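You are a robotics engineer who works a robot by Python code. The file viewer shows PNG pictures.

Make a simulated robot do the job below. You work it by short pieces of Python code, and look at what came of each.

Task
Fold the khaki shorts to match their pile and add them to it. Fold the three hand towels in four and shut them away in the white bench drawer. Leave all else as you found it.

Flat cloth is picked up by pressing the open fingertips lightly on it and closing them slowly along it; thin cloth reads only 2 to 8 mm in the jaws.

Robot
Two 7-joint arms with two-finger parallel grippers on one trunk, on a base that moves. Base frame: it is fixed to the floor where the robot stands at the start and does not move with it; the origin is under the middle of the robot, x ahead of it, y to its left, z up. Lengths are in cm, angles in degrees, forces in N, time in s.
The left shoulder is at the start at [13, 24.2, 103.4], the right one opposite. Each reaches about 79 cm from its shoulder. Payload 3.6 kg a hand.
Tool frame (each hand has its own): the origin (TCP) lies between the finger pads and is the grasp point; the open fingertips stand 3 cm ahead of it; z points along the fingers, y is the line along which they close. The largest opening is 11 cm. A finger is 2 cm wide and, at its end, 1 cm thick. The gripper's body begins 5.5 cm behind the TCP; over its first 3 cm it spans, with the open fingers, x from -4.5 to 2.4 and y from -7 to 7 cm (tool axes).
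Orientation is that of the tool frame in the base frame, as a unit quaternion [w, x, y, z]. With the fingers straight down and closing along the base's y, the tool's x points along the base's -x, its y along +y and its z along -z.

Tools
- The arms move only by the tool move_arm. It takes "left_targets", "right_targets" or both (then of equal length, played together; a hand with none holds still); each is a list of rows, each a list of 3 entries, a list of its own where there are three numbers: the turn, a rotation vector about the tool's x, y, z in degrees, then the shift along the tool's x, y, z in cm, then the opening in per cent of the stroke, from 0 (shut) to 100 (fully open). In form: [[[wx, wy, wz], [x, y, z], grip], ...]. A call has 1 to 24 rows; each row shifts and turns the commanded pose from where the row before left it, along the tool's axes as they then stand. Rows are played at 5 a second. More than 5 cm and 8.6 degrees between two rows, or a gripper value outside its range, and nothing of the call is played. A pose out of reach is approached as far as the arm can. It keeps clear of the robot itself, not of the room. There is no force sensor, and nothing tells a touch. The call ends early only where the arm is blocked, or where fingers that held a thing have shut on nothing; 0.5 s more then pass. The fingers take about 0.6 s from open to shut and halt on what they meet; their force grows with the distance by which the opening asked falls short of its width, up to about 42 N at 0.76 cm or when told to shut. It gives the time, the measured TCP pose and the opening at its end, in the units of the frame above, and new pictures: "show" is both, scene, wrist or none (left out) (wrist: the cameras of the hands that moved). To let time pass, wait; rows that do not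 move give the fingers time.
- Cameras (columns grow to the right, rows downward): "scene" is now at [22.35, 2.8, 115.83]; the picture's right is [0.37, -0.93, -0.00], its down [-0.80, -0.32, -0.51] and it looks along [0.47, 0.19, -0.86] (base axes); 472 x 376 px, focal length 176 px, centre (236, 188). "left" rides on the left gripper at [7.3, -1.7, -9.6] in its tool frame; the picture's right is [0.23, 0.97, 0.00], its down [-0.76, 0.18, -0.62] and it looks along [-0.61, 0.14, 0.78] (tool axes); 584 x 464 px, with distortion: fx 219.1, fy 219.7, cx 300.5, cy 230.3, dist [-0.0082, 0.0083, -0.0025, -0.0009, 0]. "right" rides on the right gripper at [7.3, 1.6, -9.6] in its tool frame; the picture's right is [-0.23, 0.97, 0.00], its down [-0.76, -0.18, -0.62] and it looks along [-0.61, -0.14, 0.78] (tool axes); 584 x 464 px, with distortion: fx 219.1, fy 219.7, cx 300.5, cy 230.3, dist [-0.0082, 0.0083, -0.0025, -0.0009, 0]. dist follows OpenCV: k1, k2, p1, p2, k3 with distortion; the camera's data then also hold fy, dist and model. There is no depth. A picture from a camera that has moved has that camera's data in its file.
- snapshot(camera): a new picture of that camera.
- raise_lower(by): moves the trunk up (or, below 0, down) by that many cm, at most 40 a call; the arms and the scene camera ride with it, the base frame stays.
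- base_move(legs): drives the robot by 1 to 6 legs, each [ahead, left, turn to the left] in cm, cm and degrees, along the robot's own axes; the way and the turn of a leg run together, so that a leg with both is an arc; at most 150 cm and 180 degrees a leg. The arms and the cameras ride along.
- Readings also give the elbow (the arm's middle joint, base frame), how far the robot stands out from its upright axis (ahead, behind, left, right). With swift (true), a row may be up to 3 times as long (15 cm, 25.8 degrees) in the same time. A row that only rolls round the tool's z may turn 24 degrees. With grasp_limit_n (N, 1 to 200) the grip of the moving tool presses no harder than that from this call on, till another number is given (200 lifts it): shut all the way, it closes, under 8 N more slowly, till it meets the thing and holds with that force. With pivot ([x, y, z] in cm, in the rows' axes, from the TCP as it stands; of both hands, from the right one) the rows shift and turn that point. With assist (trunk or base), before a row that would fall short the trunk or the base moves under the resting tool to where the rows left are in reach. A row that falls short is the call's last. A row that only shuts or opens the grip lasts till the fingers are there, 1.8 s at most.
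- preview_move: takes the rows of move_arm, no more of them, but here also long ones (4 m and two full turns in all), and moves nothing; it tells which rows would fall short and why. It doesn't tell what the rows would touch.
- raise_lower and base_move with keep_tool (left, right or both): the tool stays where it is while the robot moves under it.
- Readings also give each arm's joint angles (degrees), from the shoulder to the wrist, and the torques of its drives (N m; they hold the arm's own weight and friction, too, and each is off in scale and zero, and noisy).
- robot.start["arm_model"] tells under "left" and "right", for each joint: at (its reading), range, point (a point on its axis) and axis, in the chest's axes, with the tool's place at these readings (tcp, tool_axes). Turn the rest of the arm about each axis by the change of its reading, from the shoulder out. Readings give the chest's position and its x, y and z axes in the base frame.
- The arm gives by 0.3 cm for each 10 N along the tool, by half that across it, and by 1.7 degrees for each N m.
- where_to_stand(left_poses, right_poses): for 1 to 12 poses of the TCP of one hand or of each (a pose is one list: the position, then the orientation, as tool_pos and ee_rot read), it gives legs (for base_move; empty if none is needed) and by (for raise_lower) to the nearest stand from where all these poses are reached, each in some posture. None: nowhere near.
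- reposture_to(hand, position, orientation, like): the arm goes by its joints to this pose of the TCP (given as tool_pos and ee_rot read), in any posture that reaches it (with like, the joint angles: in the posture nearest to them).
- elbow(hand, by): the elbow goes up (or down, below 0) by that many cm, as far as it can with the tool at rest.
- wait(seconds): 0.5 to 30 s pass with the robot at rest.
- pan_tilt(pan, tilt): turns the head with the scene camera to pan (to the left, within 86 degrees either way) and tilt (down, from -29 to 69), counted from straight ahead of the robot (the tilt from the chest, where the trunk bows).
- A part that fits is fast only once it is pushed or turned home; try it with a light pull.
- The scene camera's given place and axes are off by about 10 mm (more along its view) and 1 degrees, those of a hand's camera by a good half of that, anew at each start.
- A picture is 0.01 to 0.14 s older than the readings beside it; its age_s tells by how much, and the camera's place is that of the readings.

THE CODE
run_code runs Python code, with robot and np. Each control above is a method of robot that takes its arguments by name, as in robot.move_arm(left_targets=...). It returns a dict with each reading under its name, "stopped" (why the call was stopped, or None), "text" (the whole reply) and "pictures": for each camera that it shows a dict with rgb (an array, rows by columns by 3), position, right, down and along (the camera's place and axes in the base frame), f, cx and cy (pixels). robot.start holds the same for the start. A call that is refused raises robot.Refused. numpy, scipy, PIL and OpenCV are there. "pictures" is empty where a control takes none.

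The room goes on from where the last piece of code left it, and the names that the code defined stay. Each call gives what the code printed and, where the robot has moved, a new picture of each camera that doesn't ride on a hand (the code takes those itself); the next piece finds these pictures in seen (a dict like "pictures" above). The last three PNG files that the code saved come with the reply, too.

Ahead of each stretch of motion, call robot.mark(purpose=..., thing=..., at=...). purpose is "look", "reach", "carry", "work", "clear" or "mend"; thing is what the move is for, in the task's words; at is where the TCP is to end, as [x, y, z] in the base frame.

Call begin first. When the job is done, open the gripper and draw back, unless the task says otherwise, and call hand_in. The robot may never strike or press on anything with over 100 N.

Request:
begin()

```text
The code runs in /workdir/runs/start0.
time_s: 0.0
left_tool_pos: [43.61, 33.8, 88.5]
left_ee_rot: [-0.003, 0.001, 1.0, -0.001]
left_gripper_width: 11.0
left_joint angles: [-3.9, 123.6, 15.5, 126.3, 132.7, -76.5, 64.0]
left_joint torques: [8.79, 8.69, 5.36, -2.42, 0.06, -0.02, 0.05]
left_elbow: [22.3, 49.69, 118.9]
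right_tool_pos: [34.66, -1.73, 93.19]
right_ee_rot: [-0.004, -0.003, 1.0, -0.003]
right_gripper_width: 11.0
right_joint angles: [118.1, 14.3, -79.9, 126.0, -112.7, 115.8, -105.9]
right_joint torques: [11.83, 0.38, 6.75, -0.76, 0.13, -0.19, 0.07]
right_elbow: [43.39, -29.09, 109.29]
trunk travel left (down, up): [-15.3, 61.0]
robot x, y, heading: [0.04, -0.06, 0.0]
stands out: [50.0, 27.0, 58.0, 36.0]
chest position: [11.19, 0.03, 103.93]
chest axes: [[0.9509, 0.0, -0.3096], [0.0, 1.0, -0.0002], [0.3096, 0.0001, 0.9509]]
head pan, tilt: [21.8, 59.5]
at 0 s; pictures: scene
```

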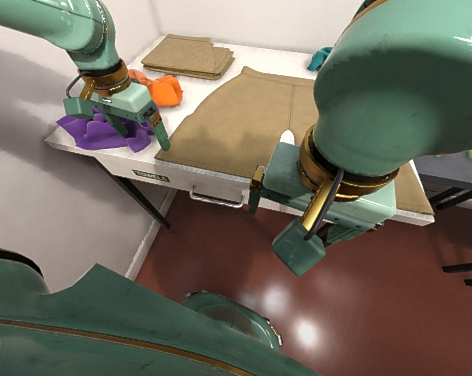

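```python
from PIL import Image
import json
print(robot.start.keys())
print(robot.start['arm_model'])
def save(p,name,s=2):
    im=Image.fromarray(p['rgb']); im=im.resize((im.width*s,im.height*s),Image.LANCZOS); im.save(name)
P={}
for c in ['scene','left','right']:
    r=robot.snapshot(camera=c)
    p=r['pictures'][c]; P[c]=p
    print(c,{k:v for k,v in p.items() if k!='rgb'})
    save(p,c+'.png',3 if c=='scene' else 2)
print(r['text'])
print([m for m in dir(robot) if not m.startswith('_')])
```

```text
dict_keys(['stopped', 'text', 'time_s', 'left_tool_pos', 'left_ee_rot', 'left_gripper_width', 'left_joint angles', 'left_joint torques', 'left_elbow', 'right_tool_pos', 'right_ee_rot', 'right_gripper_width', 'right_joint angles', 'right_joint torques', 'right_elbow', 'trunk travel left (down, up)', 'robot x, y, heading', 'stands out', 'chest position', 'chest axes', 'head pan, tilt', 'pictures', 'arm_model'])
{'left': {'at': [-3.93, 123.64, 15.48, 126.29, 132.74, -76.51, 63.96], 'range': [[-66.0, 170.0], [-23.0, 147.0], [-147.0, 147.0], [2.0, 144.0], [-164.0, 164.0], [-164.0, 164.0], [-172.0, 172.0]], 'point': [[1.93, 17.35, 0.01], [1.93, 24.16, 0.01], [2.28, 31.95, 5.19], [5.95, 49.7, 17.72], [14.77, 45.76, 17.43], [29.75, 33.78, 13.49], [31.43, 33.77, 8.25]], 'axis': [[0.0, -1.0, -0.0001], [0.9977, 0.0001, -0.0679], [-0.0376, -0.8324, -0.5529], [0.2118, 0.5341, -0.8185], [-0.765, 0.6118, 0.2012], [-0.8939, -0.3789, 0.2394], [-0.3046, 0.0006, 0.9525]], 'slides': [False, False, False, False, False, False, False], 'tcp': [35.54, 33.77, -4.6], 'tool_axes': [[-0.9525, 0.0012, -0.3046], [0.0013, 1.0, -0.0002], [0.3046, -0.0006, -0.9525]]}, 'right': {'at': [118.06, 14.35, -79.85, 125.98, -112.74, 115.83, -105.89], 'range': [[-66.0, 170.0], [-23.0, 147.0], [-147.0, 147.0], [2.0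, 144.0], [-164.0, 164.0], [-164.0, 164.0], [-172.0, 172.0]], 'point': [[1.93, -17.38, 0.01], [1.93, -24.19, 0.01], [9.93, -26.51, 4.28], [28.98, -29.14, 15.03], [27.58, -19.64, 16.12], [19.84, -1.67, 15.16], [21.51, -1.69, 9.92]], 'axis': [[0.0, -1.0, -0.0001], [0.471, 0.0001, -0.8821], [0.8546, -0.2478, 0.4563], [-0.5022, -0.1709, 0.8477], [-0.3951, 0.9173, -0.0492], [-0.6438, 0.2288, -0.7302], [0.3026, -0.0042, -0.9531]], 'slides': [False, False, False, False, False, False, False], 'tcp': [25.59, -1.75, -2.95], 'tool_axes': [[-0.9531, -0.0074, -0.3026], [-0.0058, 1.0, -0.0062], [0.3026, -0.0042, -0.9531]]}}
scene {'position': array([ 22.35,   2.8 , 115.83]), 'right': array([ 3.714e-01, -9.285e-01, -1.000e-04]), 'down': array([-0.8003, -0.3201, -0.5071]), 'along': array([ 0.4708,  0.1884, -0.8619]), 'f': 176.0, 'cx': 236.0, 'cy': 188.0, 'age_s': 0.125}
left {'position': array([36.38, 32.07, 98.17]), 'right': array([-2.274e-01,  9.738e-01, -5.000e-04]), 'down': array([0.7646, 0.1789, 0.6191]), 'along': array([ 0.603 ,  0.1403, -0.7853]), 'f': 219.1, 'cx': 300.5, 'cy': 230.3, 'fy': 219.7, 'dist': array([-0.0082,  0.0083, -0.0025, -0.0009,  0.    ]), 'model': 'radial', 'age_s': 0.117}
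right {'position': array([ 2.7430e+01, -6.0000e-02,  1.0274e+02]), 'right': array([ 0.2188,  0.9758, -0.0068]), 'down': array([ 0.7676, -0.1678,  0.6185]), 'along': array([ 0.6023, -0.1406, -0.7858]), 'f': 219.1, 'cx': 300.5, 'cy': 230.3, 'fy': 219.7, 'dist': array([-0.0082,  0.0083, -0.0025, -0.0009,  0.    ]), 'model': 'radial', 'age_s': 0.127}
taken
['Refused', 'start']
at 0 s; pictures: scene.png, left.png, right.png
```

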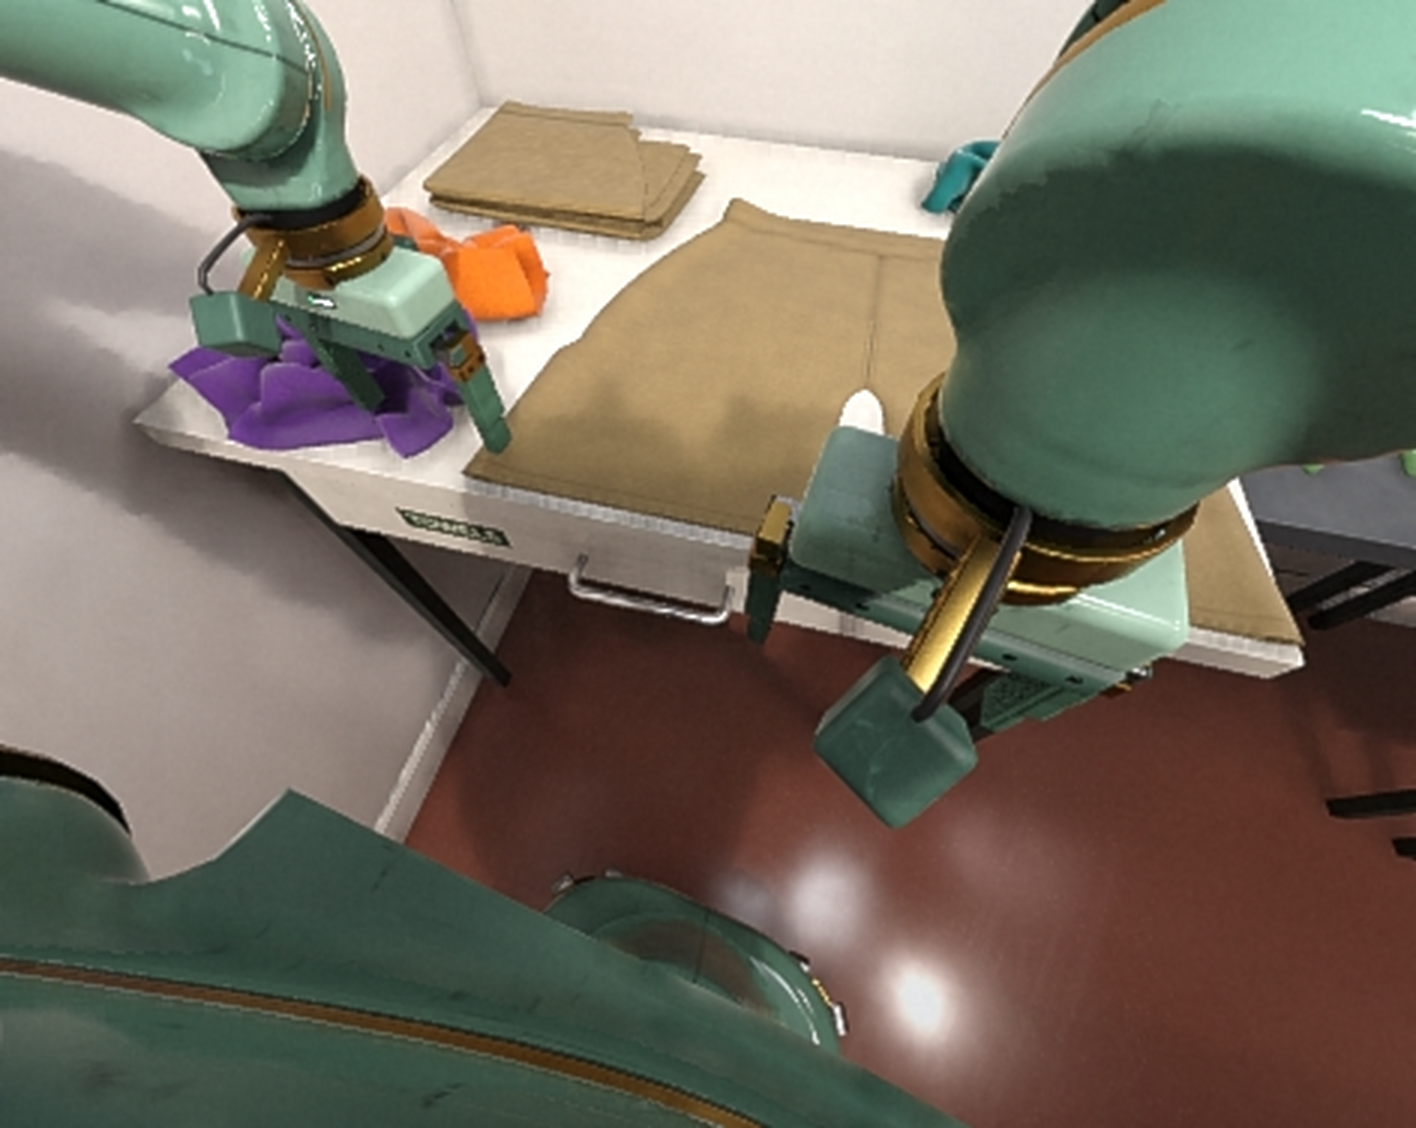

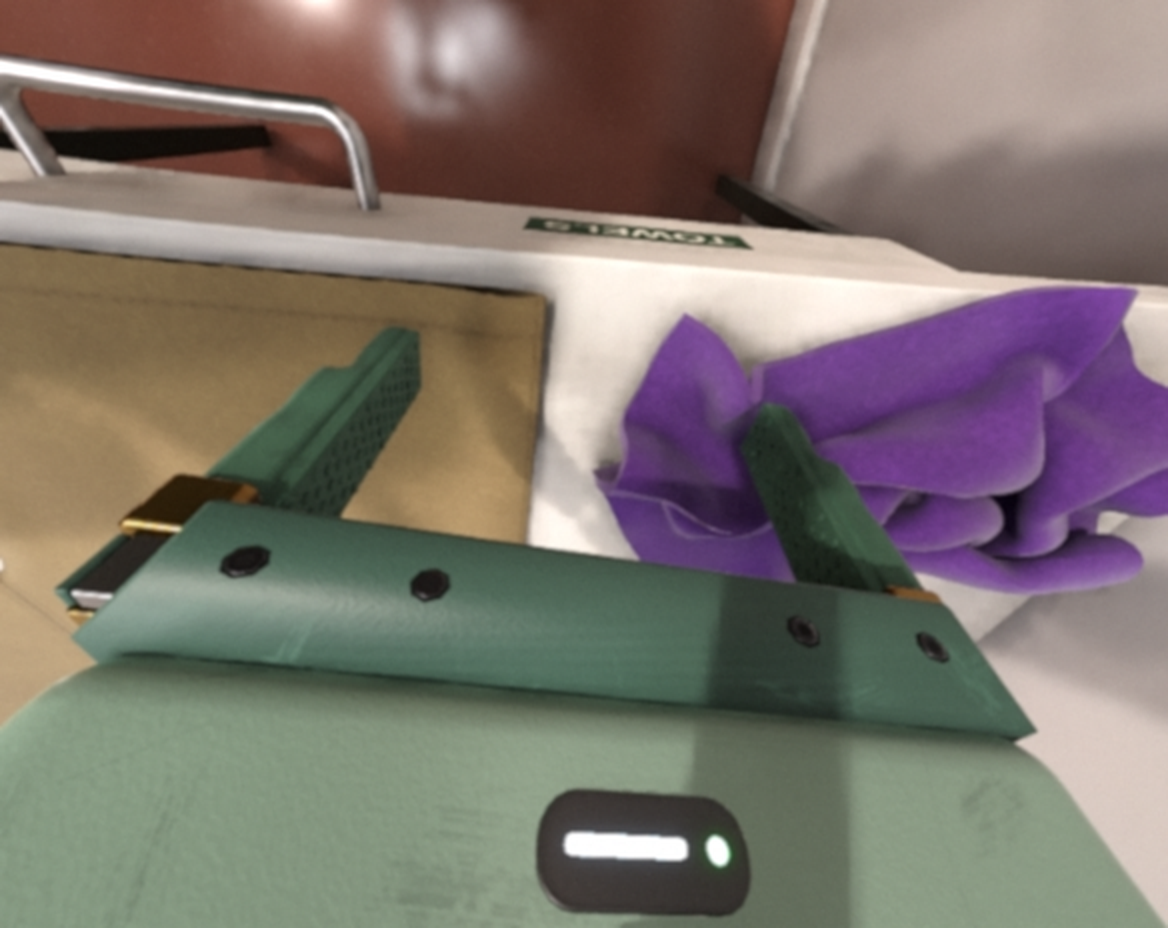

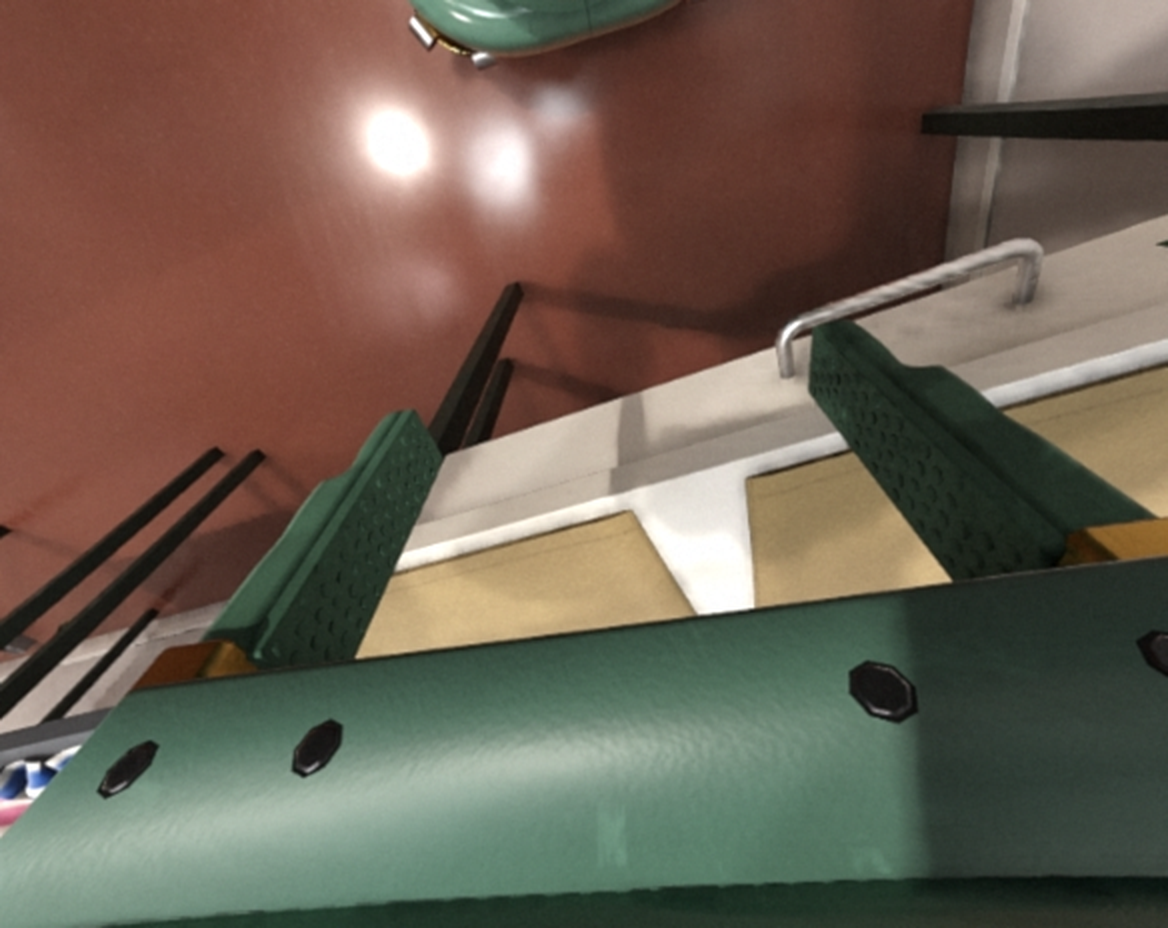

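```python
import cv2
from scipy.spatial.transform import Rotation as Rot
np.set_printoptions(precision=2,suppress=True,linewidth=150)
def ray(p,u,v):
    if 'dist' in p:
        K=np.array([[p['f'],0,p['cx']],[0,p['fy'],p['cy']],[0,0,1]])
        x,y=cv2.undistortPoints(np.array([[[u,v]]],float),K,np.array(p['dist'],float))[0,0]
    else:
        x,y=(u-p['cx'])/p['f'],(v-p['cy'])/p['f']
    d=np.array(p['along'])+x*np.array(p['right'])+y*np.array(p['down'])
    return np.array(p['position'],float),d/np.linalg.norm(d)
def onz(p,u,v,z):
    o,d=ray(p,u,v); return o+d*(z-o[2])/d[2]
def tri(*obs):
    A=np.zeros((3,3));b=np.zeros(3);R=[]
    for p,u,v in obs:
        o,d=ray(p,u,v);M=np.eye(3)-np.outer(d,d);A+=M;b+=M@o;R.append((o,M))
    X=np.linalg.solve(A,b)
    return X,[round(float(np.linalg.norm(M@(X-o))),2) for o,M in R]
def proj(p,X):
    X=np.atleast_2d(np.array(X,float))-np.array(p['position'])
    z=X@np.array(p['along']);x=X@np.array(p['right'])/z;y=X@np.array(p['down'])/z
    if 'dist' in p:
        k1,k2,p1,p2,k3=p['dist'];r2=x*x+y*y;f=1+k1*r2+k2*r2*r2+k3*r2**3
        x,y=x*f+2*p1*x*y+p2*(r2+2*x*x),y*f+p1*(r2+2*y*y)+2*p2*x*y
        return np.c_[x*p['f']+p['cx'],y*p['fy']+p['cy']],z
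    return np.c_[x*p['f']+p['cx'],y*p['f']+p['cy']],z
S,L,R_=P['scene'],P['left'],P['right']
print('shorts corner',tri((S,465/3,471/3),(L,547/2,296/2)))
print('handle L foot',tri((S,585/3,556/3),(L,371/2,208/2),(R_,1023/2,303/2)))
print('handle R foot',tri((S,730/3,588/3),(L,50/2,172/2),(R_,786/2,375/2)))
print('handle L bend',tri((S,574/3,591/3),(L,335/2,108/2),(R_,1033/2,247/2)))
print('handle R bend',tri((S,721/3,619/3),(L,2/2,72/2),(R_,786/2,333/2)))
print('label',tri((S,398/3,508/3),(L,752/2,249/2)),tri((S,505/3,531/3),(L,524/2,229/2)))
print('purple corner',tri((S,407/3,457/3),(L,686/2,314/2)))
for n,(u,v) in dict(FL=(137,421),FR=(1303,650),BL=(484,107),B=(930,160),sh1=(465,471),sh2=(1303,643),w=(735,200),crotch=(865,388),wm=(882,235)).items():
    print(n,onz(S,u/3,v/3,76))
```

```text
shorts corner (array([41.34, 31.43, 82.94]), [0.2, 0.2])
handle L foot (array([41.72, 22.64, 75.41]), [0.64, 0.33, 0.4])
handle R foot (array([43.8 ,  9.14, 74.95]), [0.59, 0.32, 0.28])
handle L bend (array([38.26, 21.72, 75.68]), [0.76, 0.44, 0.47])
handle R bend (array([40.73,  8.96, 74.74]), [0.55, 0.2, 0.38])
label (array([39.18, 40.08, 76.39]), [0.39, 0.39]) (array([40.77, 29.73, 76.23]), [0.37, 0.37])
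purple corner (array([40.61, 36.14, 83.47]), [0.28, 0.28])
FL [38.07 73.13 76.  ]
FR [ 54.35 -35.57  76.  ]
BL [117.08  83.73  76.  ]
B [126.5    6.41  76.  ]
sh1 [45.08 37.45 76.  ]
sh2 [ 55.03 -35.67  76.  ]
w [103.32  30.91  76.  ]
crotch [71.1   3.89 76.  ]
wm [102.01   8.77  76.  ]
at 0 s; pictures: none, as the robot has not moved
```

```python
from PIL import ImageDraw
def ortho(p,z,xr=(25,115),yr=(-60,80),s=8,name=None,grid=10,frame=None):
    # picture: up = +x, left = +y
    xs=np.arange(xr[1],xr[0],-1/s);ys=np.arange(yr[1],yr[0],-1/s)
    X,Y=np.meshgrid(xs,ys,indexing='ij')
    pts=np.c_[X.ravel(),Y.ravel(),np.full(X.size,z)]
    if frame is not None: pts=frame(pts)
    uv,d=proj(p,pts); uv[d<=1]=-10
    m=uv.reshape(X.shape+(2,)).astype(np.float32)
    im=cv2.remap(p['rgb'],m[...,0],m[...,1],cv2.INTER_CUBIC)
    im=Image.fromarray(im);D=ImageDraw.Draw(im,'RGBA')
    if grid:
        for x in np.arange(np.ceil(xr[0]/grid)*grid,xr[1],grid):
            r=(xr[1]-x)*s;D.line([(0,r),(im.width,r)],fill=(0,0,255,60));D.text((2,r),f'{x:.0f}',fill=(255,0,0))
        for y in np.arange(np.ceil(yr[0]/grid)*grid,yr[1],grid):
            c=(yr[1]-y)*s;D.line([(c,0),(c,im.height)],fill=(0,0,255,60));D.text((c+2,2),f'{y:.0f}',fill=(255,0,0))
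    if name: im.save(name)
    return im
ortho(S,82.5,name='o.png',s=9)
ortho(L,82.5,name='ol.png',s=12,xr=(25,75),yr=(-10,70))
```

```text
at 0 s; pictures: o.png, ol.png
```

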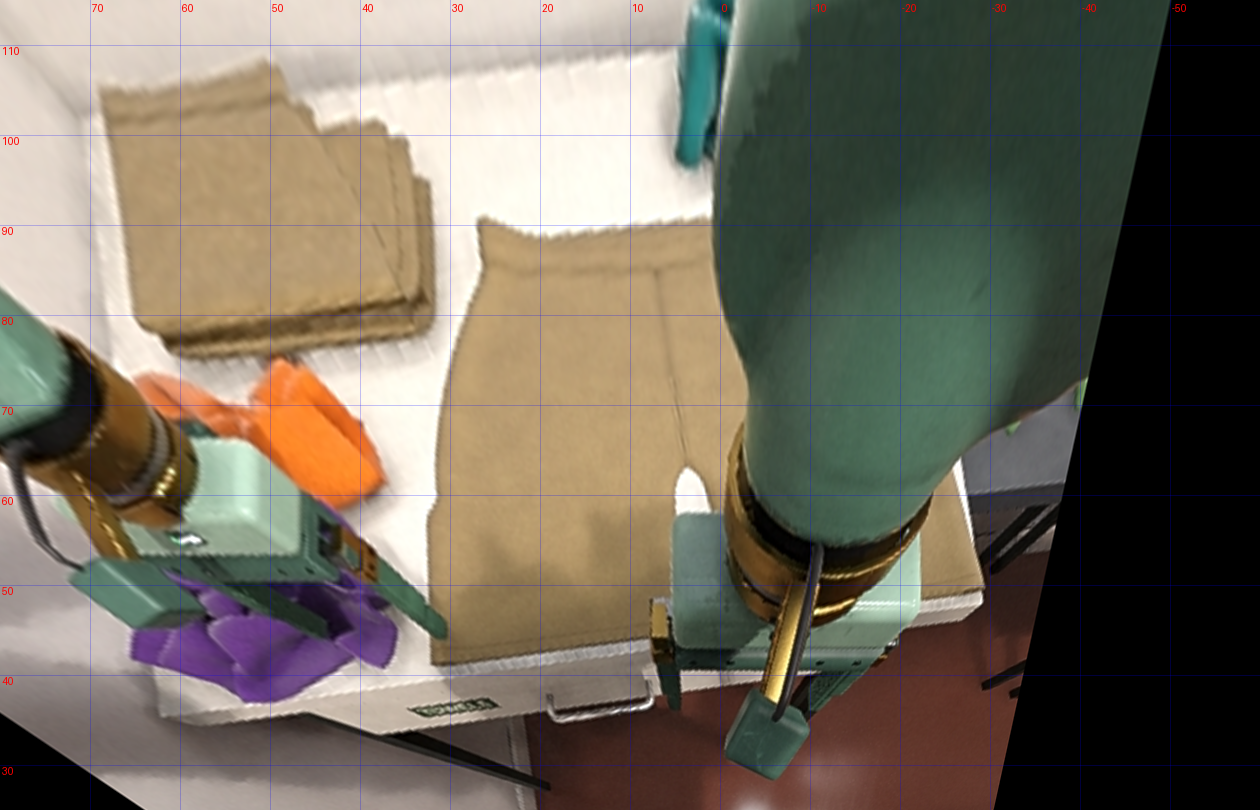

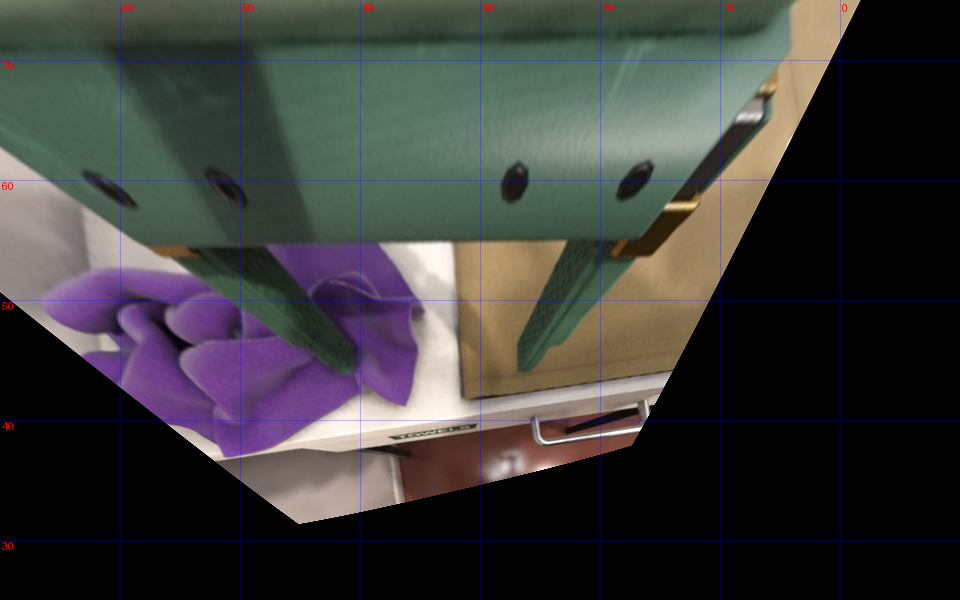

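```python
for u,v in [(522,578),(405,838)]: print('wall floor',onz(S,u/3,v/3,0))
for u,v in [(975,0),(947,260)]: print('wall floor R',onz(R_,u/2,v/2,0))
for u,v in [(797,0),(750,180)]: print('wall floor L',onz(L,u/2,v/2,0))
print('leg',onz(S,503/3,685/3,0),onz(R_,922/2,123/2,0),onz(R_,513/2,285/2,0),onz(R_,505/2,362/2,0))
print('base front',onz(S,620/3,876/3,20),onz(S,790/3,955/3,20),onz(R_,500/2,57/2,20))
AM=robot.start['arm_model']
def fk(h,q,full=False):
    m=AM[h];T=np.eye(4);pts=[];axs=[]
    for i in range(7):
        a=np.array(m['axis'][i]);a=a/np.linalg.norm(a);p=np.array(m['point'][i])
        pts.append(T[:3,:3]@p+T[:3,3]);axs.append(T[:3,:3]@a)
        Rm=Rot.from_rotvec(a*np.radians(q[i]-m['at'][i])).as_matrix()
        J=np.eye(4);J[:3,:3]=Rm;J[:3,3]=p-Rm@p;T=T@J
    pos=T[:3,:3]@np.array(m['tcp'])+T[:3,3];Rm=T[:3,:3]@np.array(m['tool_axes']).T
    return (pos,Rm,np.array(pts),np.array(axs)) if full else (pos,Rm)
st=robot.start
C=np.array(st['chest axes']).T;c0=np.array(st['chest position'])
for h in ['left','right']:
    pos,Rm,pts,ax=fk(h,st[h+'_joint angles'],True)
    print(h,C@pos+c0,st[h+'_tool_pos']);print(C@Rm);print(pts@C.T+c0)
    print(np.linalg.norm(np.diff(np.r_[pts,[pos]],axis=0),axis=1))
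im=Image.fromarray(S['rgb'][20:100,130:250]).resize((1200,800),Image.BICUBIC);im.save('pile.png')
```

```text
wall floor [64.53 69.89  0.  ]
wall floor [ 6.12 59.96  0.  ]
wall floor R [27.23 61.4   0.  ]
wall floor R [68.28 67.68  0.  ]
wall floor L [16.34 58.76  0.  ]
wall floor L [39.59 61.84  0.  ]
leg [39.31 59.12  0.  ] [41.81 56.95  0.  ] [ 52.58 -26.89   0.  ] [ 70.01 -35.3    0.  ]
base front [17.07 15.51 20.  ] [ 17.38 -12.13  20.  ] [ 18.34 -12.99  20.  ]
left [43.58 33.79 88.56] [43.61, 33.8, 88.5]
[[-1.  0. -0.]
 [ 0.  1. -0.]
 [ 0. -0. -1.]]
[[ 13.03  17.38 103.34]
 [ 13.03  24.19 103.34]
 [ 14.96  31.98 108.15]
 [ 22.32  49.74 118.92]
 [ 30.62  45.8  115.92]
 [ 43.65  33.81 107.56]
 [ 43.63  33.8  102.05]]
[ 6.81  9.36 22.03  9.66 19.58  5.5  13.49]
right [34.58 -1.72 93.19] [34.66, -1.73, 93.19]
[[-1.   -0.01 -0.01]
 [-0.01  1.   -0.01]
 [ 0.01 -0.01 -1.  ]]
[[ 13.03 -17.35 103.35]
 [ 13.03 -24.16 103.35]
 [ 21.96 -26.47 104.94]
 [ 43.4  -29.08 109.28]
 [ 42.4  -19.58 110.73]
 [ 34.72  -1.62 112.19]
 [ 34.69  -1.64 106.69]]
[ 6.81  9.36 22.03  9.66 19.59  5.5  13.5 ]
at 0 s; pictures: pile.png
```

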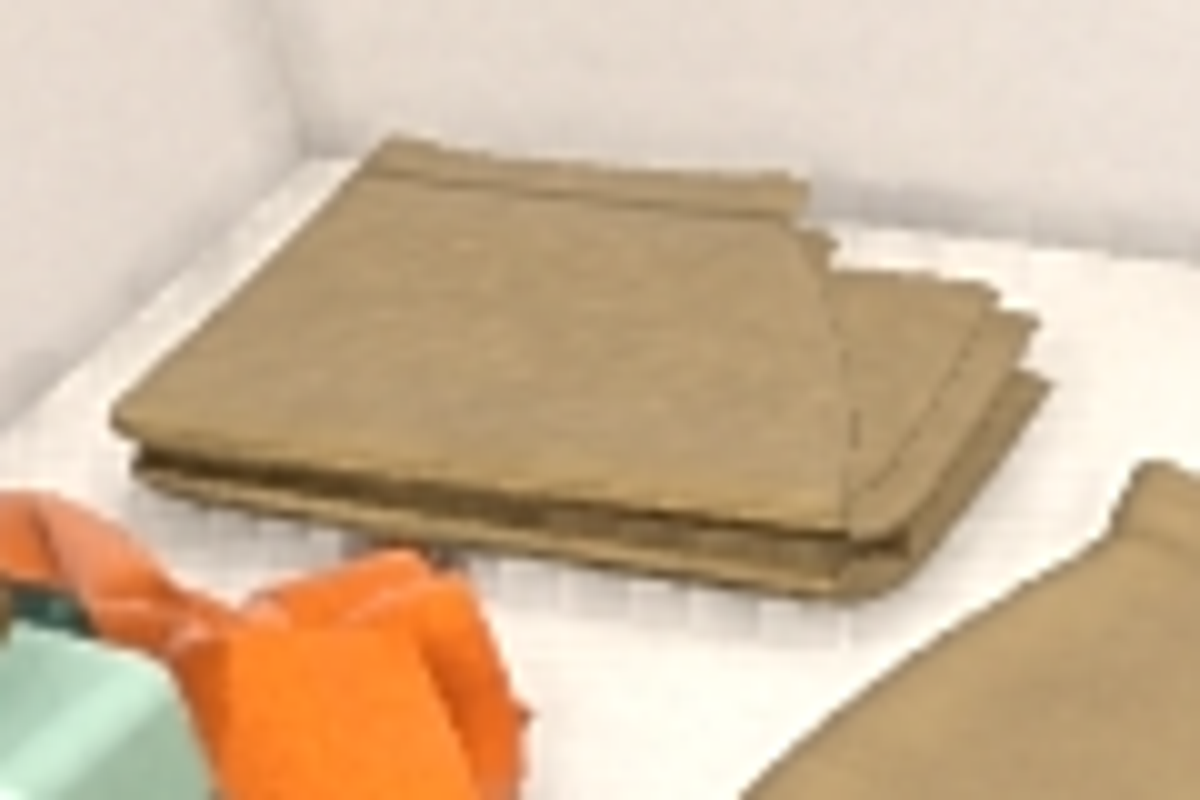

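```python
from scipy.spatial.transform import Slerp
STATE=dict(robot.start)
CMD={}
def q2R(q): return Rot.from_quat([q[1],q[2],q[3],q[0]]).as_matrix()
def R2q(R):
    x,y,z,w=Rot.from_matrix(R).as_quat(); return [w,x,y,z]
GR={'left':100.,'right':100.}
def upd(r,show=True):
    for k,v in r.items():
        if k not in('pictures','text'): STATE[k]=v
    if r.get('stopped'): print('STOPPED:',r['stopped'])
    return r
def meas(h): return np.array(STATE[h+'_tool_pos'],float),q2R(STATE[h+'_ee_rot'])
TH=np.radians(8.7)
def Rz(a): return Rot.from_euler('z',a,degrees=True).as_matrix()
def Ry(a): return Rot.from_euler('y',a,degrees=True).as_matrix()
def Rx(a): return Rot.from_euler('x',a,degrees=True).as_matrix()
RB=Rz(8.7)
def B2W(p): return np.asarray(p,float)@RB.T
def W2B(p): return np.asarray(p,float)@RB
R0=np.diag([-1.,1,-1])
def ori(yaw=0,pitch=0,roll=0):
    # bench frame. pitch>0: fingers lean toward the hand's own forward; roll>0: toward its left
    return Rz(yaw)@Ry(-pitch)@Rx(roll)@R0
def cur(h):
    p,R=meas(h); return W2B(p),RB.T@R
def status():
    for h in('left','right'):
        p,R=cur(h)
        print(h,'p',p,'z',R[:,2],'y',R[:,1],'w',STATE[h+'_gripper_width'],'q',STATE[h+'_joint angles'],'elb',W2B(STATE[h+'_elbow']))
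    b=STATE['robot x, y, heading']
    print('base',W2B([b[0],b[1],0])[:2],round(b[2]-np.degrees(np.arctan2(RB[1,0],RB[0,0])),1),'chest',W2B(STATE['chest position']),'out',STATE['stands out'],'t',STATE['time_s'])
def rows_from(p,R,path):
    rows=[]
    for (p2,R2,g) in path:
        rv=np.degrees(Rot.from_matrix(R.T@R2).as_rotvec()); d=R.T@(p2-p)
        rows.append([[float(x) for x in rv],[float(x) for x in d],float(np.clip(g,0,100))]); p,R=p2,R2
    return rows
def nsteps(p,R,p2,R2,step,ang):
    a=np.degrees(np.linalg.norm(Rot.from_matrix(R.T@R2).as_rotvec()))
    return max(1,int(np.ceil(max(np.linalg.norm(p2-p)/step,a/ang)-1e-6)))
def interp(p,R,g,p2,R2,g2,n):
    rv=Rot.from_matrix(R.T@R2).as_rotvec()
    return [(p+(p2-p)*t,R@Rot.from_rotvec(rv*t).as_matrix(),g+(g2-g)*t) for t in np.arange(1,n+1)/n]
def plan(L=None,R=None,step=4.5,ang=8.,start=None):
    # L,R: lists of waypoints (pos, rot or None, grip or None[, step]) in the bench frame, played together
    W={h:w for h,w in(('left',L),('right',R)) if w}
    s={h:(start[h] if start else cur(h)+(GR[h],)) for h in W}; out={h:[] for h in W}
    for i in range(max(len(w) for w in W.values())):
        tg={};n=1
        for h,w in W.items():
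            e=w[i] if i<len(w) and w[i] is not None else (None,None,None)
            e=tuple(e)+(None,)*(4-len(e))
            tg[h]=(s[h][0] if e[0] is None else np.array(e[0],float),s[h][1] if e[1] is None else e[1],s[h][2] if e[2] is None else e[2])
            n=max(n,nsteps(s[h][0],s[h][1],tg[h][0],tg[h][1],e[3] or step,ang))
        for h in W:
            out[h]+=interp(*s[h],*tg[h],n); s[h]=tg[h]
    return out
def play(paths,show='none',**kw):
    n=len(next(iter(paths.values())));i=0;r=None
    nc=int(np.ceil(n/24));per=int(np.ceil(n/nc))
    while i<n:
        a={h+'_targets':rows_from(*cur(h),pa[i:i+per]) for h,pa in paths.items()}
        if show!='none' and i+per>=n: a['show']=show
        r=upd(robot.move_arm(**a,**kw))
        for h,pa in paths.items(): GR[h]=pa[min(i+per,n)-1][2]
        bad=False
        for h,pa in paths.items():
            e=cur(h)[0]-pa[min(i+per,n)-1][0]
            if np.linalg.norm(e)>0.35: print(h,'off by',e)
            if np.linalg.norm(e)>2: bad=True
        if r['stopped'] or bad:
            print(r['text'][:600]); r['bad']=True; break
        i+=per
    return r
def go(L=None,R=None,step=4.5,ang=8.,show='none',**kw): return play(plan(L,R,step,ang),show,**kw)
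def prev(L=None,R=None):
    pa=plan(L,R,1000,170)
    r=robot.preview_move(**{h+'_targets':rows_from(*cur(h),p) for h,p in pa.items()})
    print(r['text']); return r
def mark(purpose,thing,at): robot.mark(purpose=purpose,thing=thing,at=[round(float(x),1) for x in B2W(at)])
def snap(c='scene'): return robot.snapshot(camera=c)['pictures'][c]
mark('look','khaki shorts',(38,-35,105))
r=upd(robot.raise_lower(by=15)); status(); print(STATE['chest axes'])
prev(R=[((32,-40,104),ori(0),100)])
```

```text
left p [ 48.25  26.83 103.45] z [-0.  0. -1.] y [0.15 0.99 0.  ] w 11.0 q [-21.6, 137.6, 14.1, 113.6, 140.7, -64.9, 49.6] elb [ 27.91  40.95 137.6 ]
right p [ 34.03  -6.92 108.1 ] z [-0.01 -0.   -1.  ] y [ 0.15  0.99 -0.01] w 11.0 q [120.4, 16.7, -94.7, 116.4, -100.2, 99.5, -113.6] elb [ 30.8  -35.46 130.  ]
base [ 0.04 -0.07] -8.7 chest [  5.29  -0.8  118.9 ] out [50.0, 27.0, 52.0, 36.0] t 2.5
[[0.9892, -0.0001, -0.1464], [0.0, 1.0, -0.0002], [0.1464, 0.0002, 0.9892]]
every row is in reach
at 3 s; pictures: scene
```

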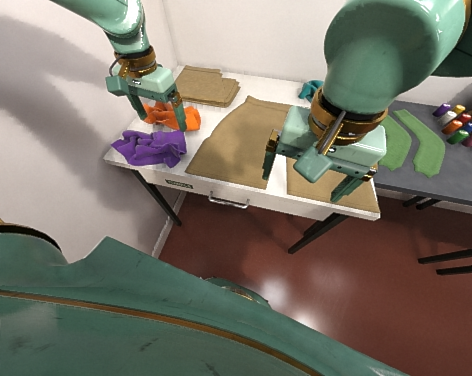

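```python
def base_pose():
    b=STATE['robot x, y, heading']; return W2B([b[0],b[1],0])[:2],b[2]-np.degrees(np.arctan2(RB[1,0],RB[0,0]))
def base_to(u,v,hd=0,**kw):
    p,h=base_pose(); d=Rz(-h)@np.array([u-p[0],v-p[1],0])
    return upd(robot.base_move(legs=[[float(d[0]),float(d[1]),float(hd-h)]],**kw))
mark('look','khaki shorts',(50,-42,103))
go(R=[(W2B([36,-36,103]),ori(-8.7),100)])
r=base_to(14,-6,0)
r=upd(robot.pan_tilt(pan=0,tilt=48)); status()
S=r['pictures']['scene'];save(S,'scene.png',3)
def omap(p,z=82.5,name='o.png',ur=(35,120),vr=(-50,65),s=10,grid=10): return ortho(p,z,ur,vr,s,name,grid,B2W)
omap(S)
print({k:v for k,v in S.items() if k!='rgb'})
```

```text
left p [ 57.88  29.03 103.49] z [-0.  0. -1.] y [-0.  1.  0.] w 11.0 q [-21.7, 137.7, 14.1, 113.5, 140.9, -65.1, 49.6] elb [ 35.75  39.86 137.6 ]
right p [ 50.48 -40.8  102.99] z [ 0. -0. -1.] y [-0.  1. -0.] w 11.0 q [129.0, 82.0, -115.6, 128.8, -120.0, 111.0, -170.1] elb [ 28.31 -59.59 121.12]
base [14.58 -4.91] 0.2 chest [ 19.64  -4.87 118.93] out [50.0, 32.0, 52.0, 62.0] t 8.4
{'position': array([ 31.43,  -0.09, 133.01]), 'right': array([ 0.15, -0.99,  0.  ]), 'down': array([-0.74, -0.11, -0.67]), 'along': array([ 0.66,  0.1 , -0.74]), 'f': 176.0, 'cx': 236.0, 'cy': 188.0, 'age_s': 0.1}
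at 8 s; pictures: scene, scene.png, o.png
```

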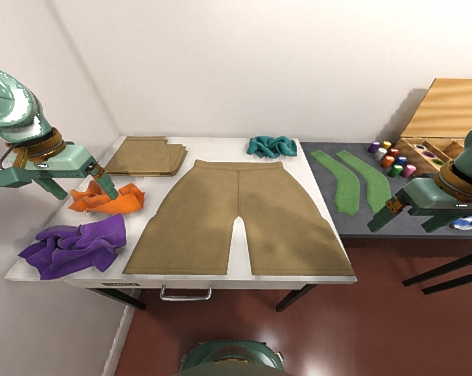

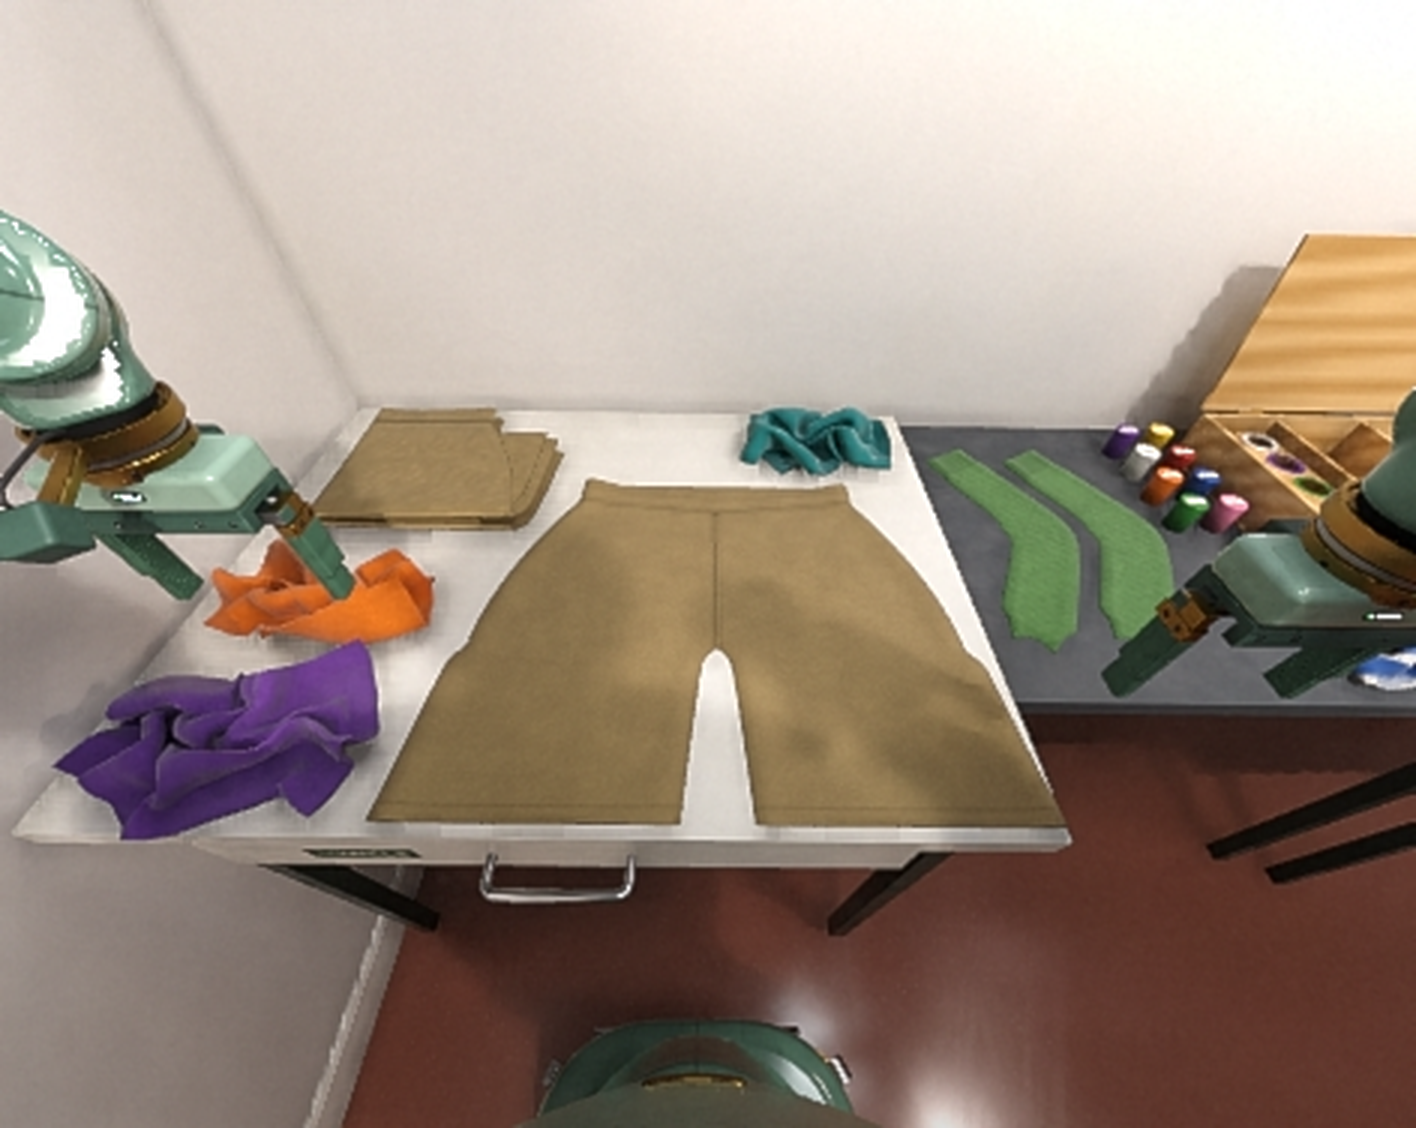

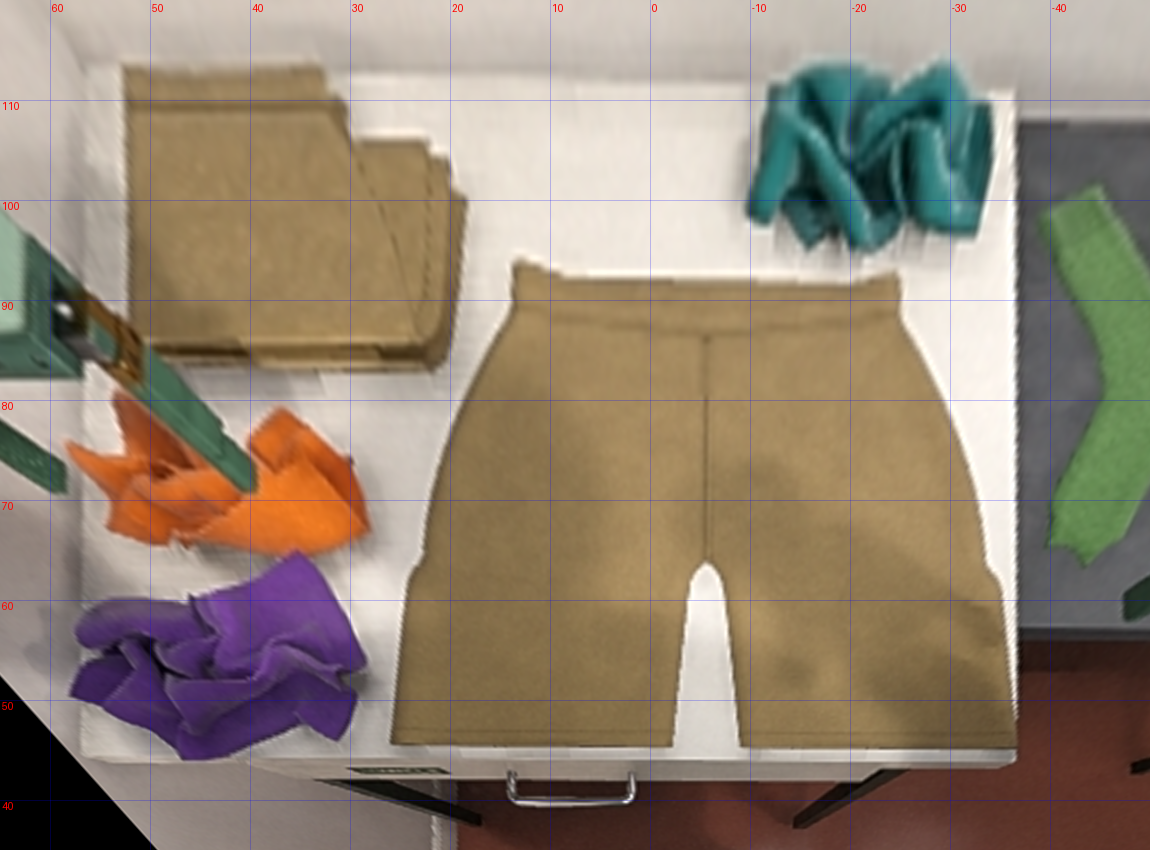

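```python
S0=P['scene']
def avg(c='scene',n=6):
    ps=[snap(c) for i in range(n)]; p=dict(ps[0]); p['rgb']=np.mean([q['rgb'].astype(float) for q in ps],0).round().astype(np.uint8); return p
def crop(p,box,s,name):
    x0,y0,x1,y1=box
    im=Image.fromarray(p['rgb'][y0:y1,x0:x1]).resize(((x1-x0)*s,(y1-y0)*s),Image.BICUBIC); im.save(name); return im
S=avg();S1=S
crop(S,(95,125,205,190),11,'pile.png')
def T(*o):
    X,e=tri(*o); return W2B(X),e
k=lambda p,u,v,s:(p,(u+.5)/s-.5,(v+.5)/s-.5)
print('hemL',T(k(S0,465,471,3),k(S,367,820,3),k(L,547,296,2)))
print('hemR',T(k(S0,1303,643,3),k(S,1064,826,3)))
print('FL',T(k(S0,135,421,3),k(S,11,830,3)))
print('crotch',T(k(S0,865,388,3),k(S,717,648,3)))
print('waistL',T(k(S0,735,199,3),k(S,589,478,3)))
print('pile far left',T(k(S0,507,101,3),k(S,381,408,3)))
print('pile waist right',T(k(S0,632,113,3),k(S,496,408,3)))
print('pile hem right',T(k(S0,688,145,3),k(S,545,432,3)))
print('pile low hem right',T(k(S0,705,174,3),k(S,565,453,3)))
print('handle feet',T(k(S0,585,556,3),k(S,492,857,3)),T(k(S0,730,588,3),k(S,630,859,3)))
Lp=avg('left',3);Rp=avg('right',3);save(Lp,'left.png');save(Rp,'right.png')
```

```text
hemL (array([45.38, 24.88, 83.49]), [0.32, 0.33, 0.25])
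hemR (array([ 45.23, -36.92,  81.97]), [0.21, 0.21])
FL (array([45.19, 58.29, 81.28]), [0.22, 0.22])
crotch (array([64.56, -5.84, 81.33]), [0.13, 0.13])
waistL (array([94.21, 13.08, 82.26]), [0.35, 0.35])
pile far left (array([111.23,  50.91,  83.7 ]), [0.42, 0.42])
pile waist right (array([111.45,  31.58,  83.63]), [0.2, 0.2])
pile hem right (array([105.11,  21.86,  83.07]), [0.33, 0.33])
pile low hem right (array([102.2 ,  18.64,  81.07]), [0.15, 0.15])
handle feet (array([44.48, 16.43, 74.66]), [0.27, 0.27]) (array([44.24,  2.76, 74.77]), [0.23, 0.23])
at 8 s; pictures: pile.png, left.png, right.png
```

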